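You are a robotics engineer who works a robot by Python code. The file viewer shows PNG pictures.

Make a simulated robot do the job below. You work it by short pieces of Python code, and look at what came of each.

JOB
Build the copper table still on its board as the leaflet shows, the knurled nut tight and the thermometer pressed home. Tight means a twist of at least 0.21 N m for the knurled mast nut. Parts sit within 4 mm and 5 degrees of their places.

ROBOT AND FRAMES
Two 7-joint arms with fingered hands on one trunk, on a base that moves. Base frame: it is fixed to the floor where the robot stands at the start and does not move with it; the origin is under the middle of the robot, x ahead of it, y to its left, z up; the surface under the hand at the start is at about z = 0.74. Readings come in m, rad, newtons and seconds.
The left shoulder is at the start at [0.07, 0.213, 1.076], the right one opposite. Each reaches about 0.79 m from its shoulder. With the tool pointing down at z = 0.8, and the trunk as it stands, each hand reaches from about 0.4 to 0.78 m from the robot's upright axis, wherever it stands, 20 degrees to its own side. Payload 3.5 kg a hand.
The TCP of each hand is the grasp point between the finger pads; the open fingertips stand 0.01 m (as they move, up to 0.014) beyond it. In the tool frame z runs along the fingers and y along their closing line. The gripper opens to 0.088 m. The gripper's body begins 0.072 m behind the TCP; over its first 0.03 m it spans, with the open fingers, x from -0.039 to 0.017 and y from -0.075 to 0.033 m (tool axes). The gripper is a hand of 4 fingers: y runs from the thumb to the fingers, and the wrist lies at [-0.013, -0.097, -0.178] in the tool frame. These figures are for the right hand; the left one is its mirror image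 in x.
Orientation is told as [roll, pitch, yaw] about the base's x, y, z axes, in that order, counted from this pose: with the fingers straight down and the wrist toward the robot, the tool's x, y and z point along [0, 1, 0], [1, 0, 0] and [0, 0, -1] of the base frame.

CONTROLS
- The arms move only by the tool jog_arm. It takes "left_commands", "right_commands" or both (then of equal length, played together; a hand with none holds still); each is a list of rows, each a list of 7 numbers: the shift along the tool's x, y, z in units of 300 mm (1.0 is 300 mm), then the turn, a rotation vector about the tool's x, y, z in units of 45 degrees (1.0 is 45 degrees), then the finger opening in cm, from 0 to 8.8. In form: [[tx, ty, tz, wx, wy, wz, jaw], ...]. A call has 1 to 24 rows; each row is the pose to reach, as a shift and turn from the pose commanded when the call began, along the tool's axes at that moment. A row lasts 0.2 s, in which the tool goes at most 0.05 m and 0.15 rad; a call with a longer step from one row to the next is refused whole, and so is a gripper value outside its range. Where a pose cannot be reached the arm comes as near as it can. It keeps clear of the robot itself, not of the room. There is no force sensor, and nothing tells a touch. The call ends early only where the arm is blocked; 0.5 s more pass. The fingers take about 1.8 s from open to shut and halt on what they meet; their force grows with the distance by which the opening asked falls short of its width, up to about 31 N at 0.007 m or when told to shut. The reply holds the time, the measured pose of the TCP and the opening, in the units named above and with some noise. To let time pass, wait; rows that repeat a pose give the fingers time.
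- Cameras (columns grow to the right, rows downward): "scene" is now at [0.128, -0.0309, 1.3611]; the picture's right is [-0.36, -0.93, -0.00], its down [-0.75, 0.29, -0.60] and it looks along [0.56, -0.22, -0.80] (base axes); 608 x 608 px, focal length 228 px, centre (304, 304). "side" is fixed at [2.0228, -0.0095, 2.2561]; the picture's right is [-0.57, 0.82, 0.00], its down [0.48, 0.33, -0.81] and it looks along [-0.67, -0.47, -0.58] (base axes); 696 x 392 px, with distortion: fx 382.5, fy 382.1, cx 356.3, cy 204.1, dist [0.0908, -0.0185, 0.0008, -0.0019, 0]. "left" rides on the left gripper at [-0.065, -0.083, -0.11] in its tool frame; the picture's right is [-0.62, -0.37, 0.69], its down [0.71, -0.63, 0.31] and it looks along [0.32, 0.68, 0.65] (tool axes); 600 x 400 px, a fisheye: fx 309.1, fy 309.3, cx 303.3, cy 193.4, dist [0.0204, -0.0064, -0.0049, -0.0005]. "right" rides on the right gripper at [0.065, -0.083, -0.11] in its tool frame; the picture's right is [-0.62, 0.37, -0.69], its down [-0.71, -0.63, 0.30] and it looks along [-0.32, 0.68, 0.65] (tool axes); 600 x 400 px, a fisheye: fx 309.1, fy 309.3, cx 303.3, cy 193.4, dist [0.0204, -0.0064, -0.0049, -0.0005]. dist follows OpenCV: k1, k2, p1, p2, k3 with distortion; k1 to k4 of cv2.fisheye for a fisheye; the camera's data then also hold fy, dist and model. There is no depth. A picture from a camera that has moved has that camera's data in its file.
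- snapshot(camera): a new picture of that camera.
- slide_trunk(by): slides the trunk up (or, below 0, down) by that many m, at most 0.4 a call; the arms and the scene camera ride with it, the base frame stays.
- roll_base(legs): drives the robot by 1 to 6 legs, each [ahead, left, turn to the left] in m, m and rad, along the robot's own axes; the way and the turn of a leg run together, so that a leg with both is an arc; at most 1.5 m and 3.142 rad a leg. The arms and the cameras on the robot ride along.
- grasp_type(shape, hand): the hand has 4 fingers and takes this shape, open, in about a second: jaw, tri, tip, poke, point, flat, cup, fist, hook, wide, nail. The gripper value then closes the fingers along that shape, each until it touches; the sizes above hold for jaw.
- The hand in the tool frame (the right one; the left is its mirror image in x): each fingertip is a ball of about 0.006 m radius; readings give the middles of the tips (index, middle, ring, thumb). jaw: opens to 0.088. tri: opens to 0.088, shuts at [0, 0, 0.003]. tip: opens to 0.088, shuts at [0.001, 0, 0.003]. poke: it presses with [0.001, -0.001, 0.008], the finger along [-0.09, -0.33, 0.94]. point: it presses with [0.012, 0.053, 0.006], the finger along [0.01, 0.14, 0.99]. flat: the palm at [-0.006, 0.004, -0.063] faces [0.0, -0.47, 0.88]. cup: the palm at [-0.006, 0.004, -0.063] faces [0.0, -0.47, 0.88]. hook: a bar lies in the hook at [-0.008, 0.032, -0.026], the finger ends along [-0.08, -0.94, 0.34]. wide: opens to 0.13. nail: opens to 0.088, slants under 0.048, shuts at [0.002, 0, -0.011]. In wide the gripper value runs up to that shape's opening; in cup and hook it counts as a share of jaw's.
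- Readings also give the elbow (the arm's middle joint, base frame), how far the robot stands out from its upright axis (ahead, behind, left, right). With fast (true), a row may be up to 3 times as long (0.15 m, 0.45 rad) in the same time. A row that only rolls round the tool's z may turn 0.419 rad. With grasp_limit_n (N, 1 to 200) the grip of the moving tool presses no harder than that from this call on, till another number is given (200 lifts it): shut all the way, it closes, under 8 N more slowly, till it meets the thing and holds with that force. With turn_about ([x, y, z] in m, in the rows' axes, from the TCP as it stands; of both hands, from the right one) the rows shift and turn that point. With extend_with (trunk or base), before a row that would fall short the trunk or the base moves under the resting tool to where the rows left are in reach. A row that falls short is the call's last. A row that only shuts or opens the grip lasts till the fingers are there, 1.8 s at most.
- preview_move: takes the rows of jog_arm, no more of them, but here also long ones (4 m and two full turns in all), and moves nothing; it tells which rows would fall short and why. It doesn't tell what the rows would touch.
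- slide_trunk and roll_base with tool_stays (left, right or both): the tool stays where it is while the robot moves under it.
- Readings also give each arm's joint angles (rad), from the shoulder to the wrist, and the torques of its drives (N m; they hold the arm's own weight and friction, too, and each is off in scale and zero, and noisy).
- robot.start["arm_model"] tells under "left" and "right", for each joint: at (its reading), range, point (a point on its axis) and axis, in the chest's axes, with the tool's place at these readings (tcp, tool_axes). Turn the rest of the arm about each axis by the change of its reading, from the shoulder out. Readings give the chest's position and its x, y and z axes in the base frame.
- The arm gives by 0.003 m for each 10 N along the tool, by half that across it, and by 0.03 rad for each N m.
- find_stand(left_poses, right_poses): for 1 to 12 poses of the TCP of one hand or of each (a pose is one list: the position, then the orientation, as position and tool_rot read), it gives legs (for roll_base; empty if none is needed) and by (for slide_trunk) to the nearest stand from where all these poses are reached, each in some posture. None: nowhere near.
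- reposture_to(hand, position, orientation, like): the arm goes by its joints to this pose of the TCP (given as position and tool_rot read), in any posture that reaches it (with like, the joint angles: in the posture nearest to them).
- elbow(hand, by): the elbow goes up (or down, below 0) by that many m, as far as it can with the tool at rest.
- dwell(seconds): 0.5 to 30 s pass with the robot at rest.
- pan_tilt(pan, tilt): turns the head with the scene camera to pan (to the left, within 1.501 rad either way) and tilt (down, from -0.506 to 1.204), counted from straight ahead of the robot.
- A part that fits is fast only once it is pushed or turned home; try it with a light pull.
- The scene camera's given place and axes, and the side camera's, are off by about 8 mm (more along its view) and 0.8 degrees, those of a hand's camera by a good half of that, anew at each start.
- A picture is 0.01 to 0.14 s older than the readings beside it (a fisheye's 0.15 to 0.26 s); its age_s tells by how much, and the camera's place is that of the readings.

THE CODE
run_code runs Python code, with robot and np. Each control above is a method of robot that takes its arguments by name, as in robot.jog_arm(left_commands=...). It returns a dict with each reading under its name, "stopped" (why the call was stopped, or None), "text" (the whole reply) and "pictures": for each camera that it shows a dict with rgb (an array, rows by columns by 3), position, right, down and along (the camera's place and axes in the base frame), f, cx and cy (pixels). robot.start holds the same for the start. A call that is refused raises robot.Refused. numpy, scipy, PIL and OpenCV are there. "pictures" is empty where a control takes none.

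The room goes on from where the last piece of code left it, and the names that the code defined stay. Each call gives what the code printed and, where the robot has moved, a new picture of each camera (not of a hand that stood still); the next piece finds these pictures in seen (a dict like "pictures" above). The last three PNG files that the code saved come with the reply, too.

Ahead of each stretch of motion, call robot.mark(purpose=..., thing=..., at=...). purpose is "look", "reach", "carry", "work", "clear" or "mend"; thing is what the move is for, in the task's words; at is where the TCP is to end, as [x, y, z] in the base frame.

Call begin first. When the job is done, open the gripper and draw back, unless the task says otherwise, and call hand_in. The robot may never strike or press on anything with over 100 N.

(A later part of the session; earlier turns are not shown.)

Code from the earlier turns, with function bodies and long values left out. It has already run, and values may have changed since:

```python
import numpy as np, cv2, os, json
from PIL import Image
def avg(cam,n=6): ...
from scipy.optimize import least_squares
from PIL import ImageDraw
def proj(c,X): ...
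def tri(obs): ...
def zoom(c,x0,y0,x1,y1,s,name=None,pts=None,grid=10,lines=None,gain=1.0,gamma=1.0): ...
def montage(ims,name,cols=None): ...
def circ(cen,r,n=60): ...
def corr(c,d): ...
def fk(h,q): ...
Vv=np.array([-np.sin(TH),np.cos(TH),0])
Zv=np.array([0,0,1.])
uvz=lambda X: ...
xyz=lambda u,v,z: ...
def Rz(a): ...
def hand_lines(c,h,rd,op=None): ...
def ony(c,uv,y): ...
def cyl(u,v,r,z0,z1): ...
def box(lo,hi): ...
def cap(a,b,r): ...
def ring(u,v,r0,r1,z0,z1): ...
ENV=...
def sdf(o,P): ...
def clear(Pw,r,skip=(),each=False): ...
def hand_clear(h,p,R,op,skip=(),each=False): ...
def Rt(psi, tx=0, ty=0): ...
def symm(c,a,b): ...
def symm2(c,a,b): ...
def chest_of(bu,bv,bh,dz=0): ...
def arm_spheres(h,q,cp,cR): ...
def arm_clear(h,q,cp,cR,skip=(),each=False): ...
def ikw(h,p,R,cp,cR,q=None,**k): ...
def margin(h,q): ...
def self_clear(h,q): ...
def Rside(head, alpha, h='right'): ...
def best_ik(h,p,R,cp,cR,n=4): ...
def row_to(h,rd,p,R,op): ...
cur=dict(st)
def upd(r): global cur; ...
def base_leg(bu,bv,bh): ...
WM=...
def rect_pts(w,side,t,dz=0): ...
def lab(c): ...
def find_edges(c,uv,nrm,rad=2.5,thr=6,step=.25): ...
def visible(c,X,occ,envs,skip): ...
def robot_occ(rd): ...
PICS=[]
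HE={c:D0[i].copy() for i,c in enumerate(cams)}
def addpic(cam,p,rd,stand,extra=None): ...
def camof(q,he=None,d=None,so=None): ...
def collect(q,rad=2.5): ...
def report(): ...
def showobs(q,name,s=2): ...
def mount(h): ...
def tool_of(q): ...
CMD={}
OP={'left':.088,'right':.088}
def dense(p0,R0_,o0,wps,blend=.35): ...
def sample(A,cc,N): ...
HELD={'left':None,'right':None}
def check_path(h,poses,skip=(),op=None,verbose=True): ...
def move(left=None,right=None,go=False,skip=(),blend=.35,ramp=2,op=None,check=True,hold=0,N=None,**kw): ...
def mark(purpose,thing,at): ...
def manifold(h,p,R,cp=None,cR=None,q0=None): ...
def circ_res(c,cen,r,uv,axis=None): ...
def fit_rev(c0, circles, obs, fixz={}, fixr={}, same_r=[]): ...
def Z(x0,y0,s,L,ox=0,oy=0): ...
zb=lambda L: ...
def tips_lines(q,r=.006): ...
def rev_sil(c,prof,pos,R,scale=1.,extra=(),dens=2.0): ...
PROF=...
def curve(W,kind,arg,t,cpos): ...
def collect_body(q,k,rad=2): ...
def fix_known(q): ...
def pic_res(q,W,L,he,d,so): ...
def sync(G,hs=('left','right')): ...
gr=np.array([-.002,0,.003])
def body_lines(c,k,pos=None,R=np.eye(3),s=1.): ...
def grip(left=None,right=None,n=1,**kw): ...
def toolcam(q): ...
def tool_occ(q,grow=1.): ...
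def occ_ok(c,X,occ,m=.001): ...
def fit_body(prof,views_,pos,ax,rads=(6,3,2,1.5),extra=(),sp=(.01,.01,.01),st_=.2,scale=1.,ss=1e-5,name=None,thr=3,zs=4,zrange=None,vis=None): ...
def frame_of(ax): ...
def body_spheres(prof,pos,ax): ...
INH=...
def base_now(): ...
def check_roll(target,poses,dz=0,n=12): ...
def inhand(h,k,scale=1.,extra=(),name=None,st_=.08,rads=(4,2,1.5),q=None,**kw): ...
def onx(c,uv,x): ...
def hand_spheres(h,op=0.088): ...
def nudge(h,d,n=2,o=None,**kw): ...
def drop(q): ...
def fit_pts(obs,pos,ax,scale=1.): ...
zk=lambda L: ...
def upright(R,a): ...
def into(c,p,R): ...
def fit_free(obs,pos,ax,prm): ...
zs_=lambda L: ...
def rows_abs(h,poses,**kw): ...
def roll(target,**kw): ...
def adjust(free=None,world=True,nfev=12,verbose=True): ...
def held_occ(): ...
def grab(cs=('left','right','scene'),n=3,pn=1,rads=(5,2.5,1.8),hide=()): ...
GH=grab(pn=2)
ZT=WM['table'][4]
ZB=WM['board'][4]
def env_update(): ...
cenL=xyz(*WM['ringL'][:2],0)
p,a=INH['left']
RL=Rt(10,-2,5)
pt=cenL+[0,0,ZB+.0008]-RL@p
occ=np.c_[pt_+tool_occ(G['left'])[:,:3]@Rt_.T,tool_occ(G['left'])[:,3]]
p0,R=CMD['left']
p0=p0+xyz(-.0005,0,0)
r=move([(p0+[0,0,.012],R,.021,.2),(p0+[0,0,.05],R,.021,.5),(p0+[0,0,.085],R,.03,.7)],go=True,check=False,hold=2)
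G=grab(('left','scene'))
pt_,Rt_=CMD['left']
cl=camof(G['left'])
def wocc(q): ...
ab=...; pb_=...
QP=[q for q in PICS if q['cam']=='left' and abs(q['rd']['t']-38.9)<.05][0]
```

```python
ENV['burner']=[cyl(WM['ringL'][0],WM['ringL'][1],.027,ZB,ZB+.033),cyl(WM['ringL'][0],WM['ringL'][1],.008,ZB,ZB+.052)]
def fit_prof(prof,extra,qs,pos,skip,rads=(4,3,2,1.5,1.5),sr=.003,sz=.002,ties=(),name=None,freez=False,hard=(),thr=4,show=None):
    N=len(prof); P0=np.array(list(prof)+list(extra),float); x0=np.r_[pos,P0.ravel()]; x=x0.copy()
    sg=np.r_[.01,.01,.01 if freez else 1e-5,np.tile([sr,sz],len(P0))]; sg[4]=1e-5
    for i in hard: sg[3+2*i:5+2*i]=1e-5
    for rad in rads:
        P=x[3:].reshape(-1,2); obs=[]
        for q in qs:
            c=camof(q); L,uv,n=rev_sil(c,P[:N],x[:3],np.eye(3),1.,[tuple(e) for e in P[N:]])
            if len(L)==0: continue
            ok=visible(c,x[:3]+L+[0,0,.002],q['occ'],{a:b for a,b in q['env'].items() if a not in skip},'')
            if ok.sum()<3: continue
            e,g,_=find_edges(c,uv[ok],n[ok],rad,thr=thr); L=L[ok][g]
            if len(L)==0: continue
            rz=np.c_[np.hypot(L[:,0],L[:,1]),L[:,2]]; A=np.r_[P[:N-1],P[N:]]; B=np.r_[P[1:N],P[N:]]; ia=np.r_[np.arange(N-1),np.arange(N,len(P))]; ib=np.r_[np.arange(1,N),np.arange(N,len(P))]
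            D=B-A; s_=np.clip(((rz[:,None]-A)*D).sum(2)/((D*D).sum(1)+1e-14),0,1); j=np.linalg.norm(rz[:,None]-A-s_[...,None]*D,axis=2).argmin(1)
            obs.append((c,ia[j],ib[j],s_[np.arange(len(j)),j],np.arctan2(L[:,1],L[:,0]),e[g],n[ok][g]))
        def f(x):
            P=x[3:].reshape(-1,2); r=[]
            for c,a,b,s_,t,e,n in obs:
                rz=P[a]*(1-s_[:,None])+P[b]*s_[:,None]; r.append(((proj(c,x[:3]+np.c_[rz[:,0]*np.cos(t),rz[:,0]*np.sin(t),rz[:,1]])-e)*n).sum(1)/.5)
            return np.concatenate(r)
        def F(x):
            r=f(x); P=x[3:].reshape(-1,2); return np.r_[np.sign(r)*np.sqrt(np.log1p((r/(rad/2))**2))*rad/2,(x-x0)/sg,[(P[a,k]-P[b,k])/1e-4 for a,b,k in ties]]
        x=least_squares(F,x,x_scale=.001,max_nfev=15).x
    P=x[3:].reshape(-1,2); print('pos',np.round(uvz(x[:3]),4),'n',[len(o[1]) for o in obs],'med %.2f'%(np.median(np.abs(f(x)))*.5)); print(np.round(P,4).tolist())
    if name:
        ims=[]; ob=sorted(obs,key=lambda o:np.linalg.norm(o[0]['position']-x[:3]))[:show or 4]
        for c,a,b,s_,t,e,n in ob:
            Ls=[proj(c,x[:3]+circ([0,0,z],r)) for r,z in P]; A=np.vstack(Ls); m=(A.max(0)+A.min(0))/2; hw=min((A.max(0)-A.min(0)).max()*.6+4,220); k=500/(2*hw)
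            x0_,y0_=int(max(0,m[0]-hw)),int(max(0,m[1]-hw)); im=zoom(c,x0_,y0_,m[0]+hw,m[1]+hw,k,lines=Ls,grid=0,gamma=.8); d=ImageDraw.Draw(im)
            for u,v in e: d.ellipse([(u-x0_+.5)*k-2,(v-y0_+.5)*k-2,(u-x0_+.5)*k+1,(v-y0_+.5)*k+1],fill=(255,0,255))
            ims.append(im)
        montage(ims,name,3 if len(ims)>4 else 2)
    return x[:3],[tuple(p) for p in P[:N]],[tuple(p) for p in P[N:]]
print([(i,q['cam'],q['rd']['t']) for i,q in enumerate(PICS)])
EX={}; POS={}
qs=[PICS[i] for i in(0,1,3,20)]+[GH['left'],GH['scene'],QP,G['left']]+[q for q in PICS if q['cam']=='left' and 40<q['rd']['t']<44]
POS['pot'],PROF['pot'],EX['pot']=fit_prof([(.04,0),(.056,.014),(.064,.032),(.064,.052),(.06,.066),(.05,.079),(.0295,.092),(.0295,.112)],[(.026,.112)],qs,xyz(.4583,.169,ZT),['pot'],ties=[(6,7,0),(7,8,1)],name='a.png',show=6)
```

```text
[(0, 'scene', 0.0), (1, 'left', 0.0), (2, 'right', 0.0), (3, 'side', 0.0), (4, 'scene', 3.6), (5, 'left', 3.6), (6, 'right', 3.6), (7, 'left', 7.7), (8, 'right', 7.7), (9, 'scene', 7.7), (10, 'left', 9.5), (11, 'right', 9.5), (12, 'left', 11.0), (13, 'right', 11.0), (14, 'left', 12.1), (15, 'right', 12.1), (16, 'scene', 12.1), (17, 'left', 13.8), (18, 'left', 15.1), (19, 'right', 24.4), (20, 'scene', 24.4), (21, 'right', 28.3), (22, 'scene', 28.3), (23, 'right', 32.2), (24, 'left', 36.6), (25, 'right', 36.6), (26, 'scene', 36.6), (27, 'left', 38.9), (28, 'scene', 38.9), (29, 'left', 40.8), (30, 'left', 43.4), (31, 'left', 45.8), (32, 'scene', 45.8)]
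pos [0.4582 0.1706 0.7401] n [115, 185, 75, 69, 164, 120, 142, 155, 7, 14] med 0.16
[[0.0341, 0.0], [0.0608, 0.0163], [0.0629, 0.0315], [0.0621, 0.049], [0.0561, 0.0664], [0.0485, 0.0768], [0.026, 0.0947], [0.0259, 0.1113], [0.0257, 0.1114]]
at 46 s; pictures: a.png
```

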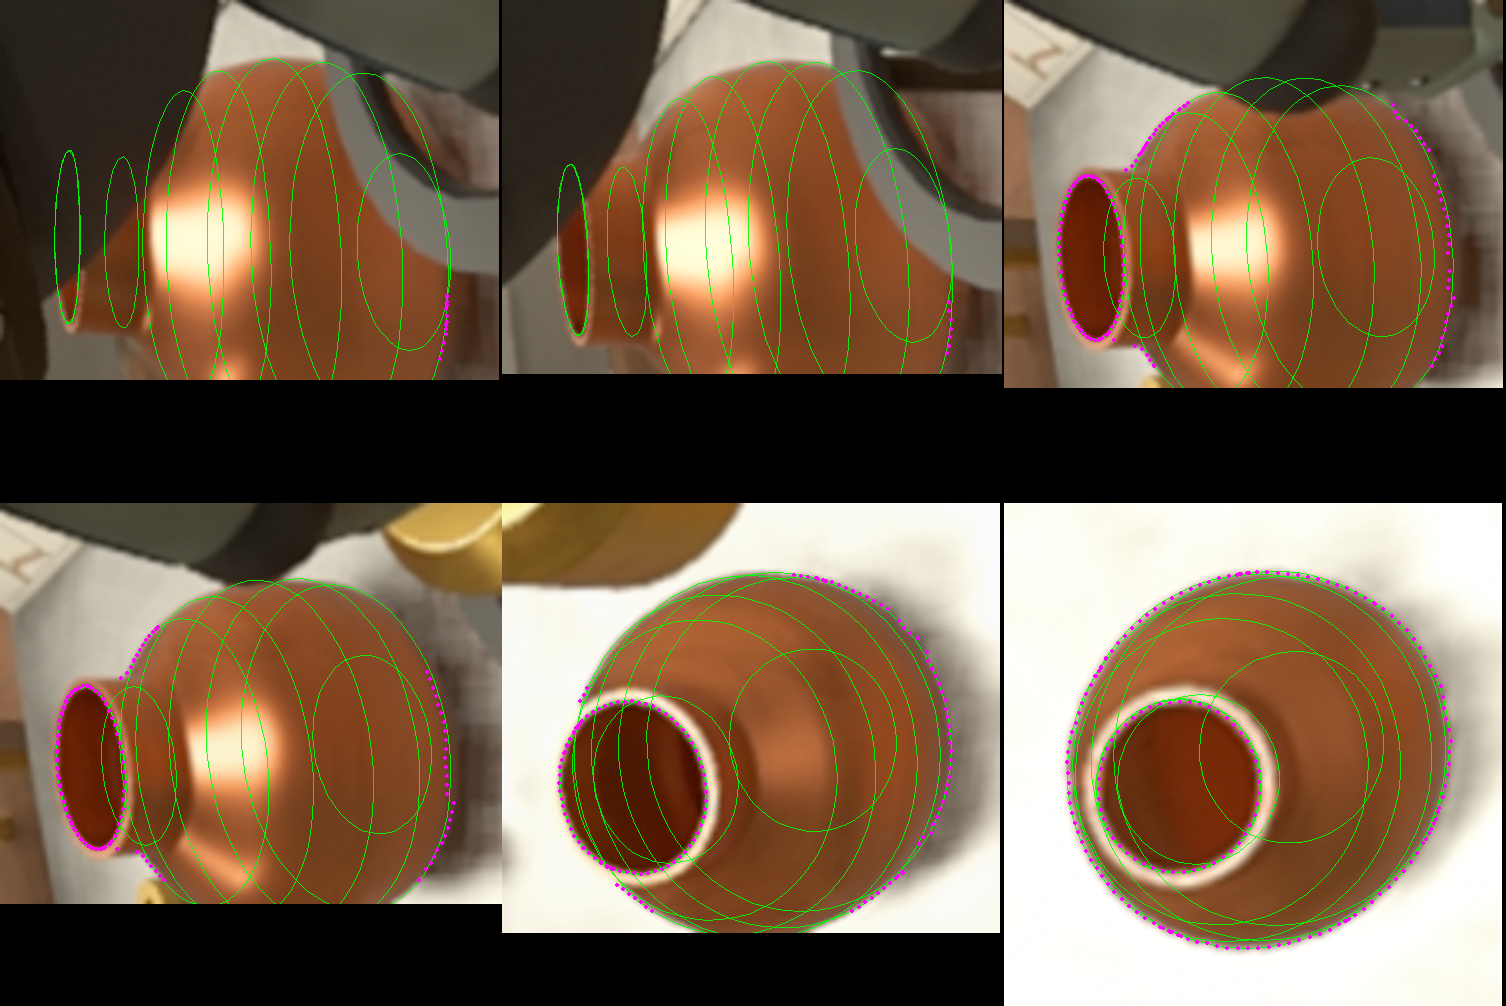

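```python
PROF['pot']=[(.04,0),(.0608,.0163),(.0629,.0315),(.0621,.049),(.0561,.0664),(.0485,.0768),(.029,.0922),(.029,.1114)]; EX['pot']=[(.0257,.1114)]
def rev_env(prof,u,v,z): return [cyl(u,v,max(r0,r1),z+min(z0,z1),z+max(z0,z1)) for (r0,z0),(r1,z1) in zip(prof[:-1],prof[1:]) if abs(z1-z0)>1e-4]
ENV['pot']=rev_env(PROF['pot'],*uvz(POS['pot']))
RP=Rt(10); gp=np.array([.005,0,.003]); pp=POS['pot']+[0,0,.100]-RP@gp
wl=[(xyz(.46,.03,.915),Rt(10,0,2),.055),(pp+[0,0,.06],RP,.08),(pp,RP,.078,.45)]
PO=move(wl)
```

```text
left 11 rows; hand (0.002, 'pot', 10) arm (0.125, 'mast', 0) held (9.0,) ikerr 0.0000 margin 0.14 [ 2.59  1.17  0.37  2.25  0.86  0.43 -0.57]
preview: every row is in reach
at 46 s; pictures: scene, side
```

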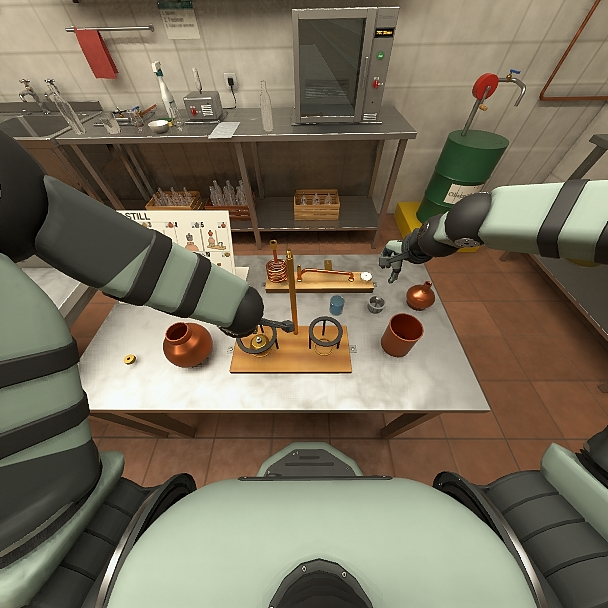

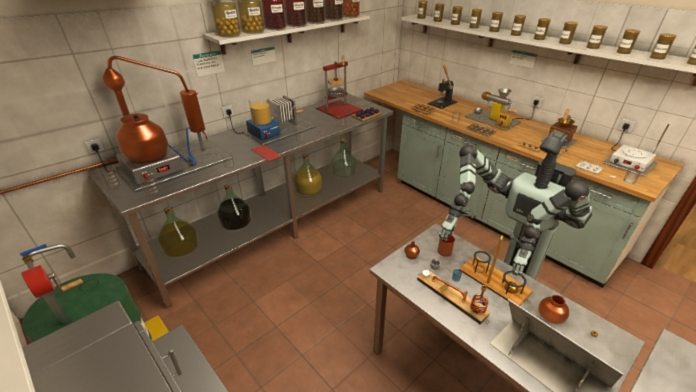

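```python
mark('reach','pot',pp)
r=move(wl,go=True,check=False,hold=2)
G=grab(('left',)); sync(G); pt_,Rt_=CMD['left']
INH['left']=(Rt_.T@(POS['pot']-pt_),Rt_.T@Zv); print(INH['left'])
inhand('left','pot',extra=EX['pot'],name='a.png',st_=.01,rads=(2,1.5,1.2)); p,a=INH['left']; print('neck at',p+a*.1,'tips h',(np.array(cur['left_fingertips'])-p)@a)
```

```text
left at [0.459  0.1656 0.8431] read-cmd mm [1.7 0.1 0.6] mrad [-3. -2.  3.] w 0.079 t 49.3
NOTE ["left joints allow a turn about the tool's z of: [3.665, -4.014]"]
[(29, 0.11)]
{'left': [0.2, 0.3, -0.6, -0.1, 0.4, 0.1]}
sync left [0.3 1.  0.3] [-1. -2.  3.]
(array([ 0.00428917, -0.00063938,  0.1033348 ]), array([-0.00175828,  0.00138176, -0.9999975 ]))
  fit n [372] med 0.28 px sd mm [0.1 0.1 0.1] deg [0.1 0. ] scale 1.000
  pot in hand [ 0.004  -0.0014  0.1024] [-0.007 -0.002 -1.   ] moved 1.2 mm w 0.079
neck at [ 0.00334033 -0.00152898  0.00239878] tips h [0.09887343 0.09777609 0.10108406 0.09930085]
at 49 s; pictures: scene, left, side, a.png
```

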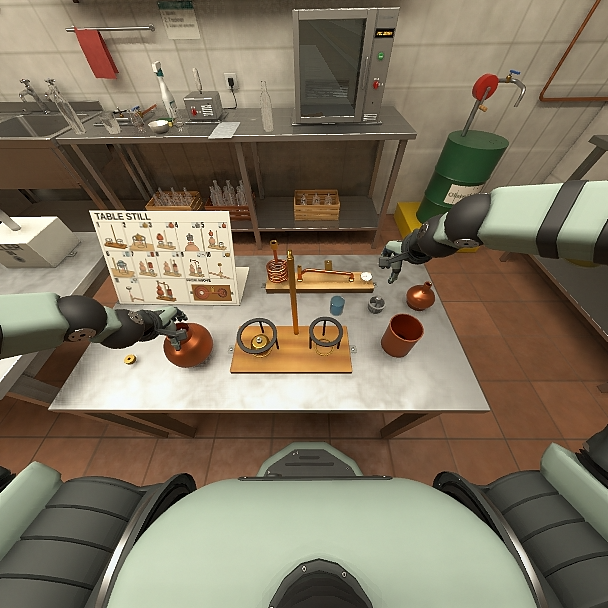

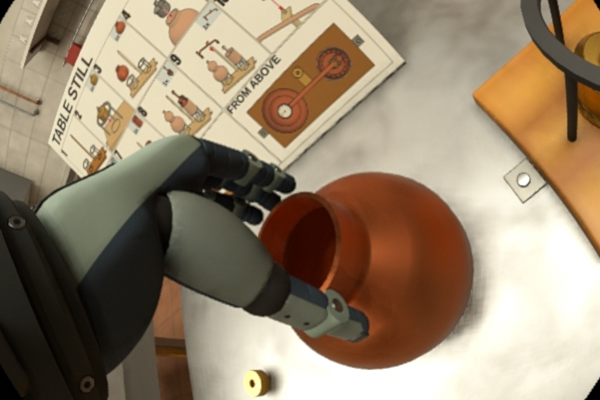

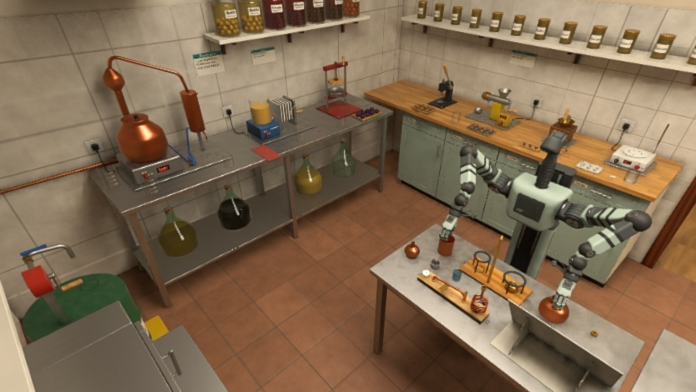

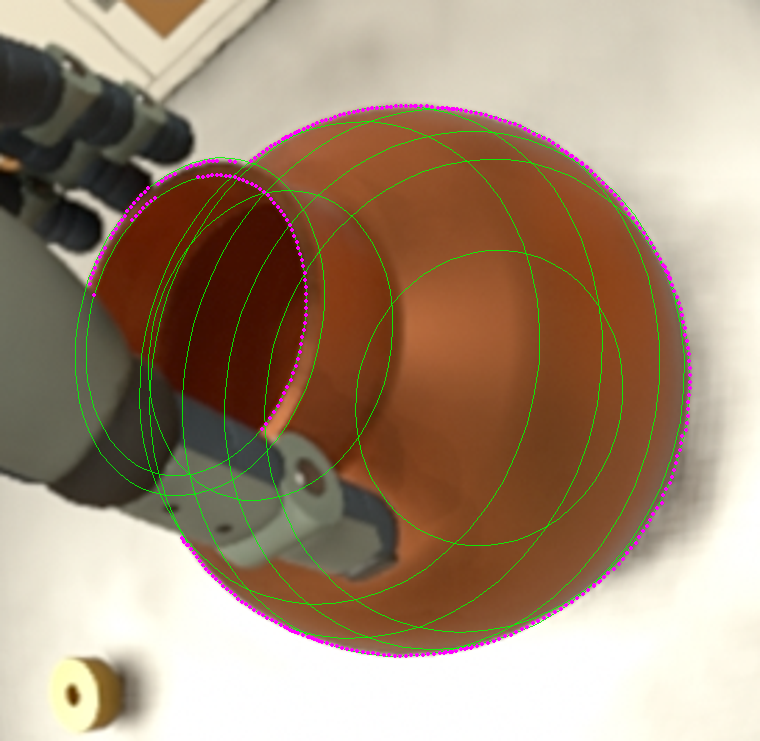

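```python
QLEAF=G['left']
r=grip(0,grasp_limit_n=24)
mark('carry','pot',cenL+[0,0,.927])
r=nudge('left',[0,0,.02],n=3,hold=1); print(r['left_joint torques'],r['left_fingertips'])
inhand('left','pot',extra=EX['pot'],name='a.png',rads=(4,2,1.5,1.2))
def rectify(c,o,ex,ey,w,h,res):
    X=o+np.arange(int(w/res))[None,:,None]*res*ex+np.arange(int(h/res))[:,None,None]*res*ey; uv=proj(c,X.reshape(-1,3)).reshape(X.shape[0],X.shape[1],2).astype(np.float32)
    return Image.fromarray(cv2.remap(c['rgb'],uv[...,0],uv[...,1],cv2.INTER_CUBIC))
ey=-xyz(.15,0,.259)/np.hypot(.15,.259)
rectify(camof(QLEAF),xyz(.7744,.40,1.0056),-Vv,ey,.35,.30,.00025).save('b.png')
```

```text
left w 0.0509 [[-0.0056, 0.0285, 0.0035], [0.0092, 0.0316, 0.0025], [0.0231, 0.0261, 0.0015], [-0.0003, -0.0338, 0.0019]] [ 1.2 -1.4  0.1] t 51.0
[]
left at [0.4594 0.1666 0.8634] read-cmd mm [ 2.  -0.2 -0. ] mrad [-3. -0.  0.] w 0.0436 t 52.3
NOTE ["left joints allow a turn about the tool's z of: [3.665, -4.014]"]
[10.07, -8.47, 4.63, -3.15, -0.6, 0.61, 0.17] [[-0.0048, 0.027, 0.0016], [0.0095, 0.0301, 0.0027], [0.0229, 0.0253, 0.0005], [-0.0008, -0.033, 0.0037]]
  fit n [366] med 0.27 px sd mm [0.1 0.1 0.1] deg [0.1 0. ] scale 1.000
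  pot in hand [ 0.0048 -0.0006  0.1025] [-0.009 -0.009 -1.   ] moved 1.1 mm w 0.0436
at 52 s; pictures: scene, left, side, a.png, b.png
```

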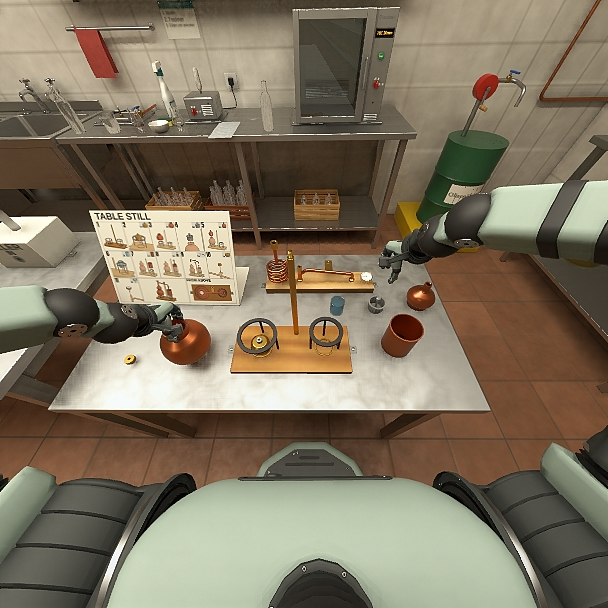

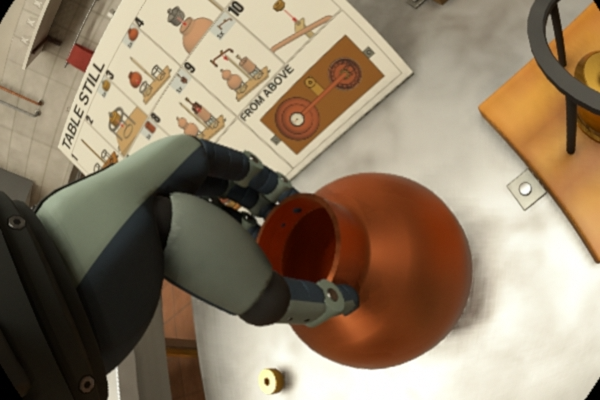

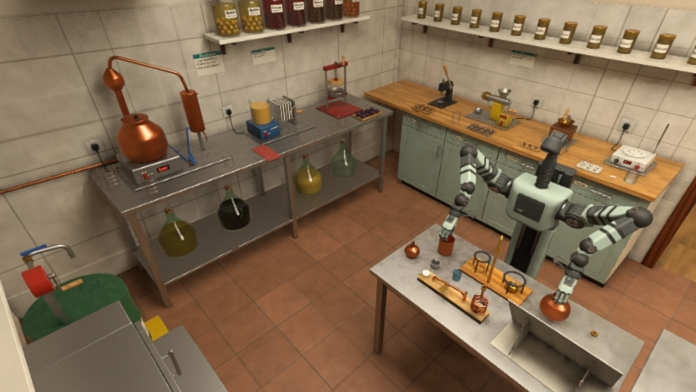

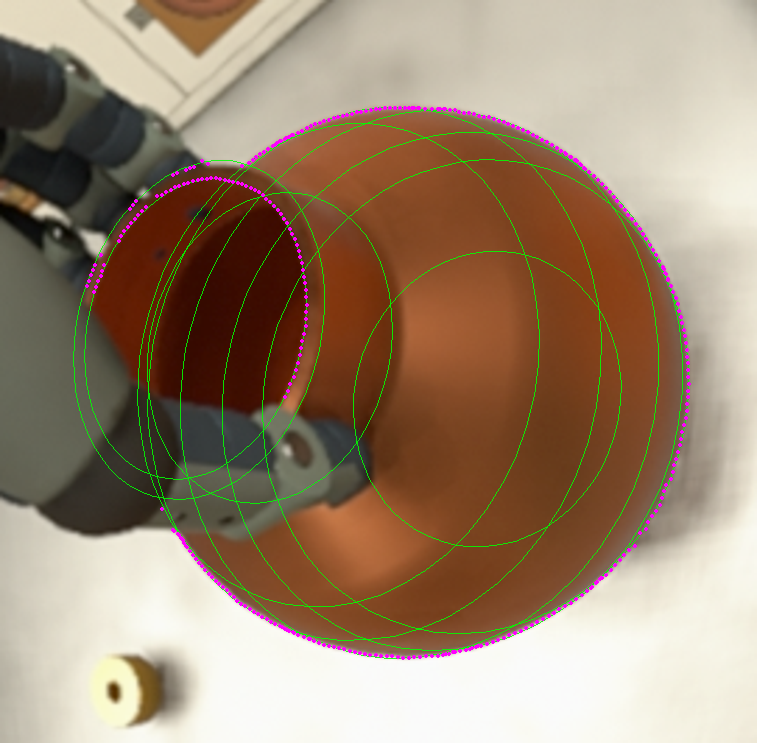

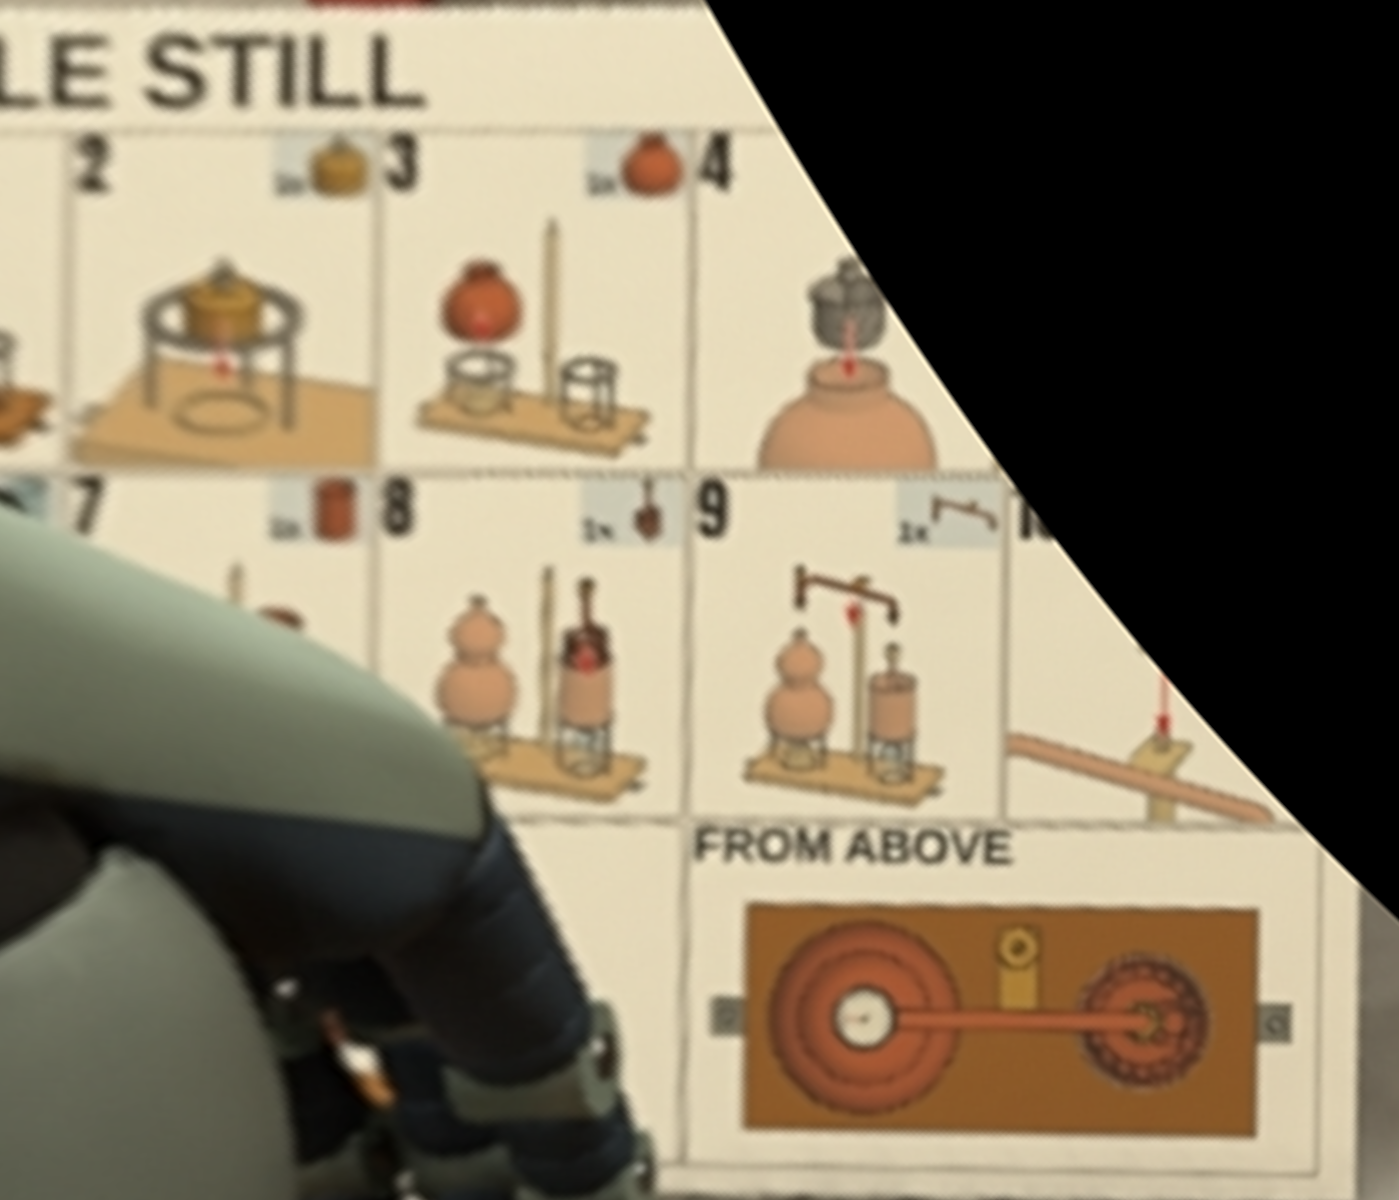

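```python
ENV.pop('pot'); p,a=INH['left']; HELD['left']=body_spheres(PROF['pot'],p,a); RP=upright(Rt(10),a)
at=lambda X:X-RP@p
wl=[(at(xyz(.459,.15,.85)),RP,0,.8),(at(xyz(.46,.05,.862)),RP,0,.8),(at(cenL+[0,0,.862]),RP,0,.7),(at(cenL+[0,0,.838]),RP,0,.4)]
r=move(wl,go=True,op=.055,hold=2); print(r['left_joint torques'],r['left_joint angles'])
inhand('left','pot',extra=EX['pot'],rads=(3,1.5,1.2)); G=grab(('left','scene')); sync(G)
p,a=INH['left']; print('pot base',uvz(CMD['left'][0]+CMD['left'][1]@p)-uvz(cenL),uvz(CMD['left'][1]@a))
cs=camof(G['scene']); pw=CMD['left'][0]+CMD['left'][1]@p
zoom(cs,215,285,300,370,10,'a.png',lines=body_lines(cs,'pot',pw))
cd=corr(avg('side',3),HE['side']); zoom(cd,485,245,545,305,14,'b.png',lines=body_lines(cd,'pot',pw)[:2])
```

```text
left 13 rows; hand (0.082, 'mast', 10) arm (0.134, 'mast', 12) held (0.01, 'ringL', 10) ikerr 0.0000 margin 0.08 [2.55 0.38 0.88 2.3  1.04 0.08 0.35]
left at [ 0.4624 -0.0379  0.9405] read-cmd mm [-0.2 -2.6  0.3] mrad [-1. -0. -6.] w 0.0433 t 55.2
NOTE ["left joints allow a turn about the tool's z of: [3.665, -1.745]"]
[10.77, 0.21, 2.19, -5.41, 0.56, 0.67, 0.12] [2.717, 0.23, 0.646, 2.316, 0.749, 0.054, 0.377]
  fit n [369] med 0.26 px sd mm [0.1 0.1 0.1] deg [0.1 0. ] scale 1.000
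  pot in hand [ 0.0062 -0.0011  0.1024] [-0.014 -0.003 -1.   ] moved 1.6 mm w 0.0433
[(154, 0.1), (245, 0.1)]
{'left': [0.6, -0.4, -0.7, 0.7, 0.4, -0.4], 'scene': [-0.0, 0.0, 0.1, 0.1, -0.5, -0.0]}
sync left [-0.2 -2.3 -0.5] [-1.  1. -7.]
pot base [-0.00104269 -0.00105453  0.83751787] [ 0.00770774 -0.00217049  0.99996794]
at 55 s; pictures: scene, left, side, a.png, b.png
```

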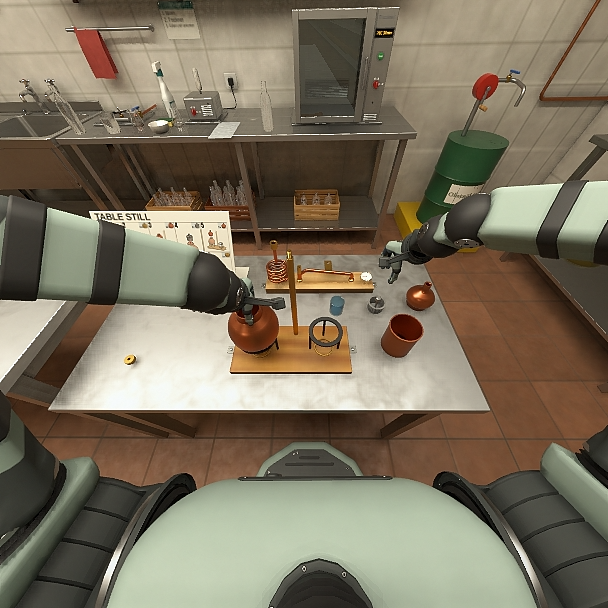

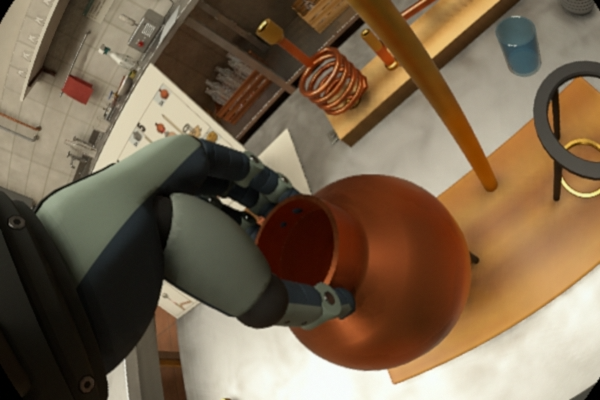

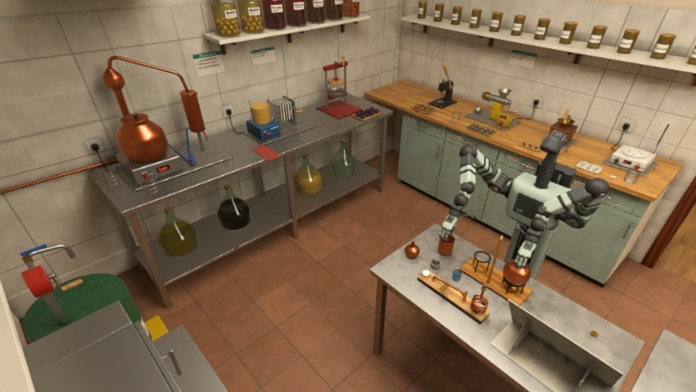

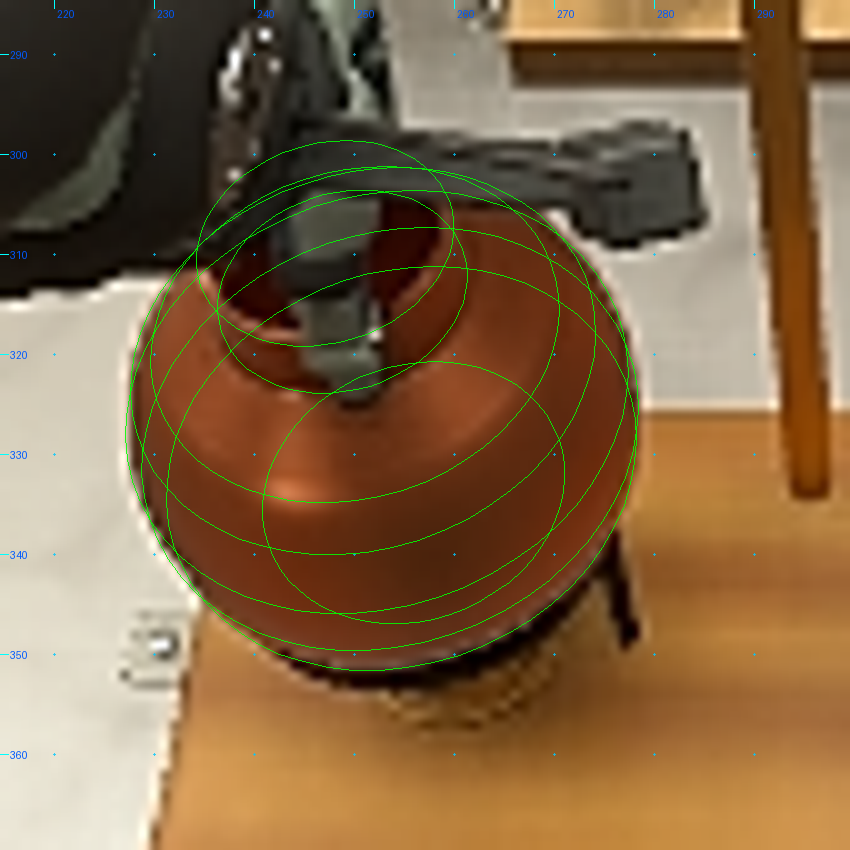

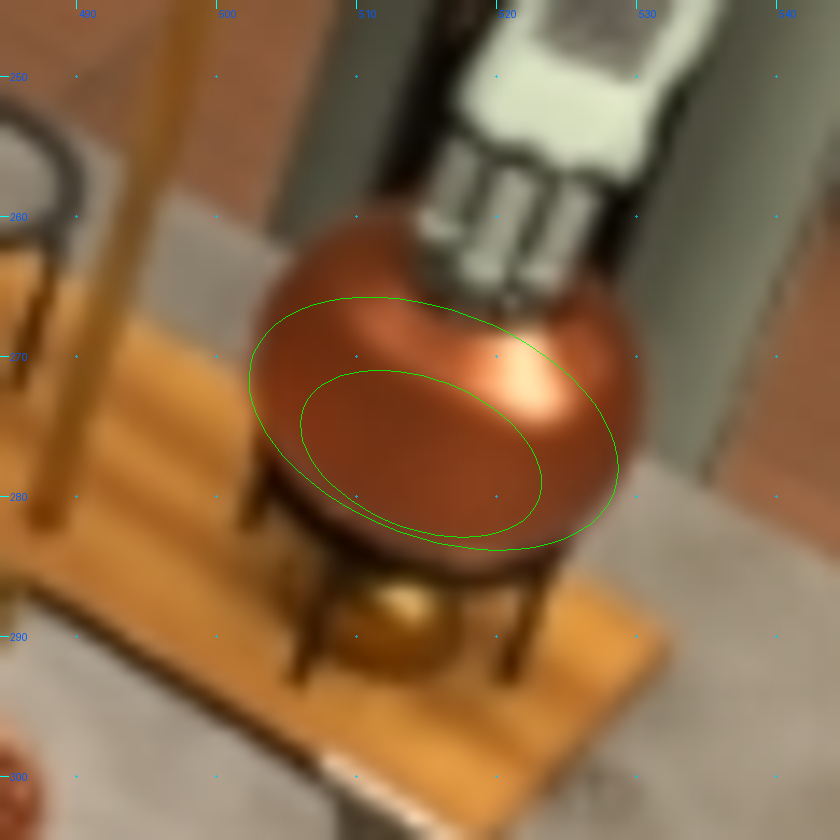

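```python
def force(h,tq0,rd=None,pt=None):
    rd=rd or cur; q=np.array(rd[h+'_joint angles']); t,R,Ps,As=fk(h,q); cR=np.array(rd['chest axes']).T
    if pt is not None: t=t+R@pt
    J=np.cross(As,t-Ps); w=1/np.array([.35,.3,.2,.2,.1,.1,.05]); F=np.linalg.lstsq(J*w[:,None],-(np.array(rd[h+'_joint torques'])-tq0)*w,rcond=None)[0]
    return np.round(uvz(cR@F),1)
tq0=np.array(cur['left_joint torques']); RP=upright(CMD['left'][1],a); at=lambda X:X-RP@p
r=move([(at(cenL+[0,0,.833]),RP,0,.15),(at(cenL+[0,0,.826]),RP,0,.08)],go=True,check=False,hold=1); F=force('left',tq0); print(F)
z=.826
while F[2]<3.5 and z>.818:
    z-=.003; r=move([(at(cenL+[0,0,z]),RP,0)],go=True,check=False,N=1,hold=1); F=force('left',tq0); print(z,F)
inhand('left','pot',extra=EX['pot'],rads=(3,1.5,1.2)); G=grab(('left','scene')); pt_,Rt_=tool_of(G['left'])
p,a=INH['left']; print('pot base',uvz(pt_+Rt_@p)-uvz(cenL),uvz(Rt_@a))
```

```text
left at [ 0.4624 -0.0389  0.9285] read-cmd mm [1.9 1.9 1.3] mrad [-0.  0.  0.] w 0.0434 t 56.6
NOTE ["left joints allow a turn about the tool's z of: [3.665, -2.094]"]
[ 0.2 -0.2  0.4]
left at [ 0.4624 -0.0389  0.9255] read-cmd mm [1.7 0.  2.2] mrad [-2.  2. -1.] w 0.0434 t 57.0
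NOTE ["left joints allow a turn about the tool's z of: [3.665, -2.094]"]
0.823 [ 1.4 -1.  -0.8]
left at [ 0.4624 -0.0389  0.9225] read-cmd mm [0.8 1.3 3.9] mrad [ 2. -2.  0.] w 0.0434 t 57.5
NOTE ["left joints allow a turn about the tool's z of: [3.665, -2.269]"]
0.82 [2.2 0.4 5.8]
  fit n [375] med 0.28 px sd mm [0.1 0.1 0.1] deg [0.1 0. ] scale 1.000
  pot in hand [ 0.0059 -0.0013  0.1021] [-0.019 -0.005 -1.   ] moved 0.5 mm w 0.0434
[(147, 0.11), (245, 0.1)]
{'left': [0.6, 0.5, 0.4, 0.8, 1.4, -0.2], 'scene': [-0.0, -0.0, 0.1, -0.0, -0.4, 0.1]}
pot base [1.12146623e-03 4.54816572e-04 8.23752503e-01] [-0.00278182 -0.00665606  0.99997398]
at 58 s; pictures: scene, left, side
```

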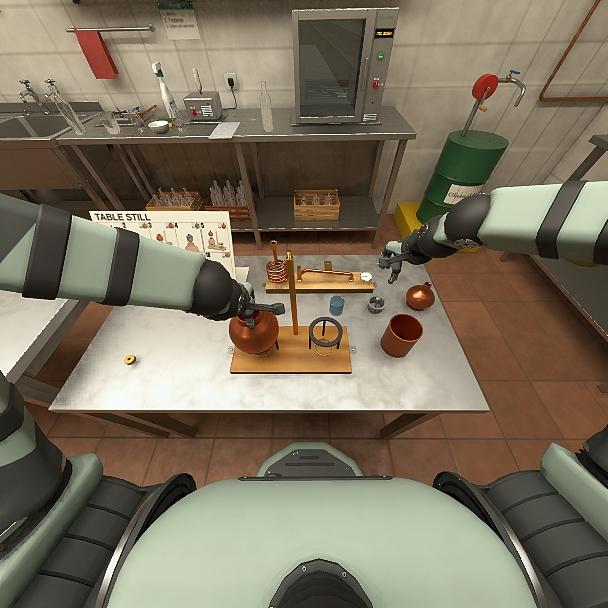

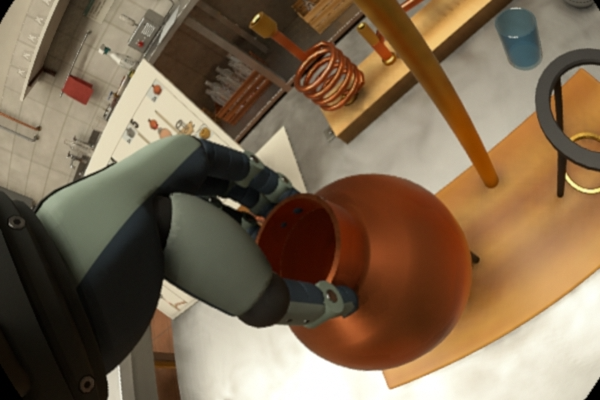

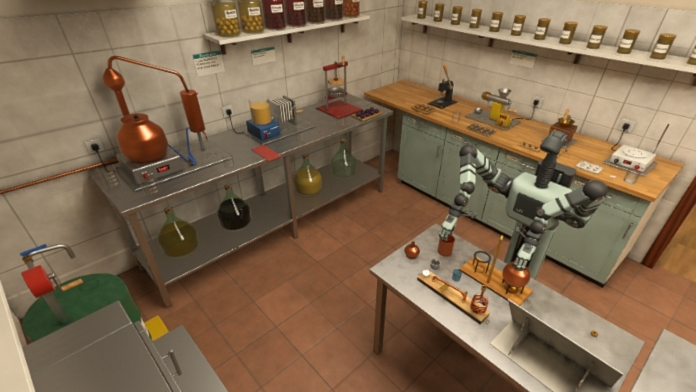

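```python
GR=grab(('right',)); sync(GR); sync(G,['left'])
qs=[PICS[23],GR['right'],PICS[25],PICS[26],PICS[32]]
for q in qs[:1]: collect(q,2)
adjust(qs[:1],world=False)
X,r_=tri([(camof(PICS[23]),(278,203)),(camof(GR['right']),(216,257))]); print('knob',uvz(X),r_)
montage([zoom(camof(PICS[23]),180,135,305,250,6),zoom(camof(GR['right']),168,225,240,297,9.5)],'a.png')
```

```text
[(82, 0.06)]
{'right': [-0.5, -1.5, -0.5, 0.7, -0.3, -0.3]}
sync right [-2.9 -0.4  1.7] [ 3. -2.  1.]
sync left [1.1 0.7 3.5] [ 1. -1. -1.]
[(32, 0.11)]
knob [ 0.6068071  -0.39489138  0.80403745] [array([-1.9,  3.3]), array([ 0. , -2.1])]
at 58 s; pictures: a.png
```

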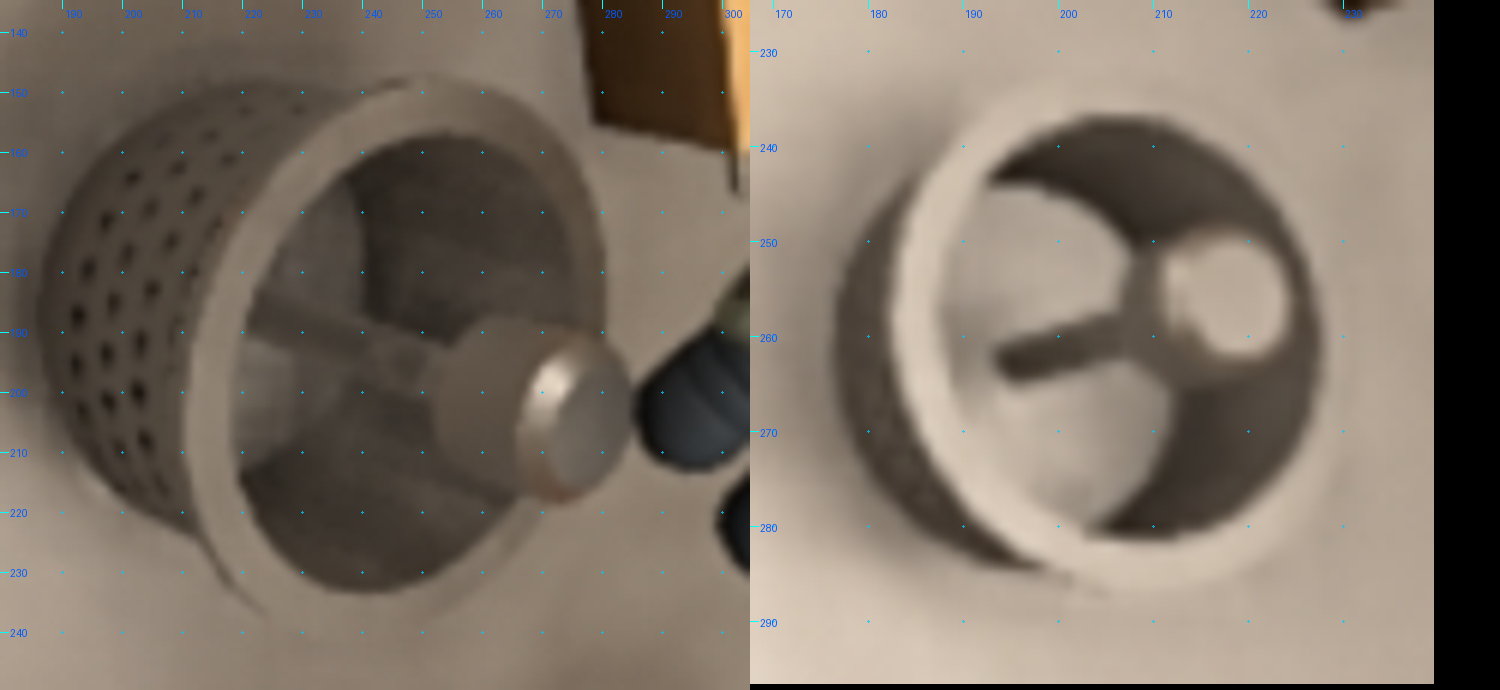

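```python
c1=camof(PICS[23]); c2=camof(GR['right']); z1=lambda L:Z(180,135,6,L); z2=lambda L:Z(168,225,9.5,L,750)
obs=[(c1,'bot',z1([(38,310),(55,215),(110,135),(185,90),(45,390),(85,470),(140,512)])),(c1,'ro',z1([(185,420),(200,310),(255,190),(330,108),(440,76),(530,115),(590,205),(605,290),(200,535),(250,605)])),
(c1,'ri',z1([(232,420),(245,320),(290,220),(360,150),(450,132),(520,160),(565,230),(255,520),(305,578),(365,593),(450,565)])),(c1,'kt',z1([(550,440),(570,385),(605,365),(633,405),(615,465),(580,488)])),
(c1,'km',z1([(517,440),(535,375),(580,337),(560,503)])),(c1,'kb',z1([(432,410),(450,350),(495,316),(470,472)])),(c1,'fl',z1([(362,290),(355,215),(330,400),(270,460)])),
(c2,'bot',z2([(833,350),(848,260),(890,195),(852,440),(910,520),(985,565)])),(c2,'ro',z2([(893,310),(915,190),(915,430),(985,535),(1050,578)])),(c2,'ri',z2([(938,300),(965,200),(1030,135),(1115,115),(1220,152),(1295,240),(1323,350),(1290,465),(1225,527),(1150,541),(1040,505),(970,420)])),
(c2,'kt',z2([(1240,238),(1290,300),(1245,356),(1192,295)])),(c2,'kb',z2([(1120,320),(1140,265),(1160,375)])),(c2,'fl',z2([(1040,188),(1110,235),(1170,400),(1150,480)])),(c2,'stem',z2([(1015,362)]))]
BKc,BK=fit_rev(xyz(.607,-.396,0),{'bot':(.024,.744),'ro':(.028,.776),'ri':(.023,.776),'kt':(.006,.803),'km':(.0076,.80),'kb':(.0076,.788),'fl':(.023,.744),'stem':(0,.744)},obs,fixr={'stem':0},same_r=[('km','kb')])
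cs=camof(G['scene']); zoom(cs,360,288,394,322,24,'a.png',lines=[proj(cs,circ(np.r_[BKc,z],r)) for r,z in BK.values()])
```

```text
axis uv [ 0.6109 -0.3978] {'bot': (0.0246, 0.7473), 'ro': (0.0287, 0.7777), 'ri': (0.0235, 0.7781), 'kt': (0.0058, 0.8013), 'km': (0.0077, 0.7991), 'kb': (0.0077, 0.7885), 'fl': (0.0198, 0.7484), 'stem': (0.0, 0.7447)} rms 0.68
at 58 s; pictures: a.png
```

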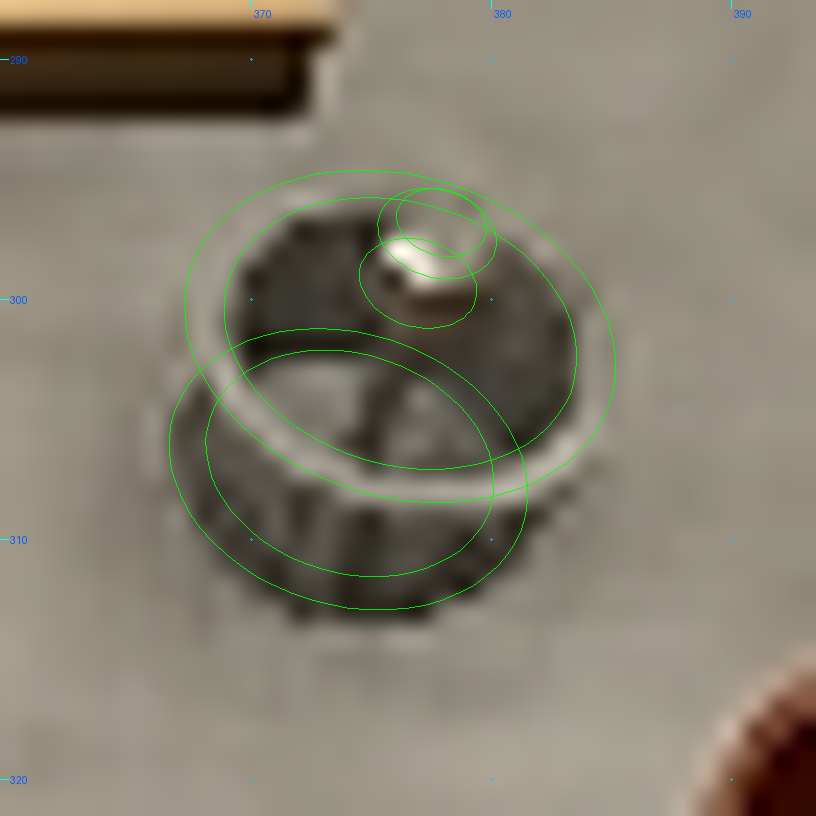

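```python
PROF['basket']=[(.02,0),(.0244,.006),(.0246,.034),(.0285,.034),(.0285,.037),(.0077,.037),(.0077,.058),(.0058,.0603)]; EX['basket']=[(.0234,.037)]
POS['basket']=xyz(.6102,-.3975,ZT); ENV['basket']=rev_env(PROF['basket'],.6102,-.3975,ZT)
POS['potL']=cenL+xyz(.0005,.0003,.823); ENV['pot']=rev_env(PROF['pot'],*uvz(POS['potL'])); HELD['left']=None
p0,R=CMD['left']; CMD['left']=(p0-[0,0,.0035],R); OP['left']=.044
wl=[(p0,R,.078),(p0+[0,0,.045],R,.078,.6),(xyz(.47,.05,1.0),Rt(-20),.07),(xyz(.47,.125,1.0),Rt(-50),.06)]
RK=Rt(0); pR=POS['basket']+[0,0,.053]-RK@gr
wr=[(pR+[0,0,.05],RK,.036),(pR,RK,.034,.35)]
mark('reach','basket',pR)
PO=move(wl,wr,skip=['basket'],blend=.25)
```

```text
left 15 rows; hand (-0.008, 'pot', 0) arm (0.131, 'mast', 0) held (9.0,) ikerr 0.0000 margin 0.20 [ 2.56  1.21  0.94  1.86  1.1  -0.53 -1.64]
right 15 rows; hand (0.045, 'cooler', 14) arm (0.089, 'cooler', 14) held (9.0,) ikerr 0.0000 margin 0.45 [ 2.07  0.47  0.51  1.67  0.45  0.22 -0.43]
preview: every row is in reach
at 58 s; pictures: scene, side
```

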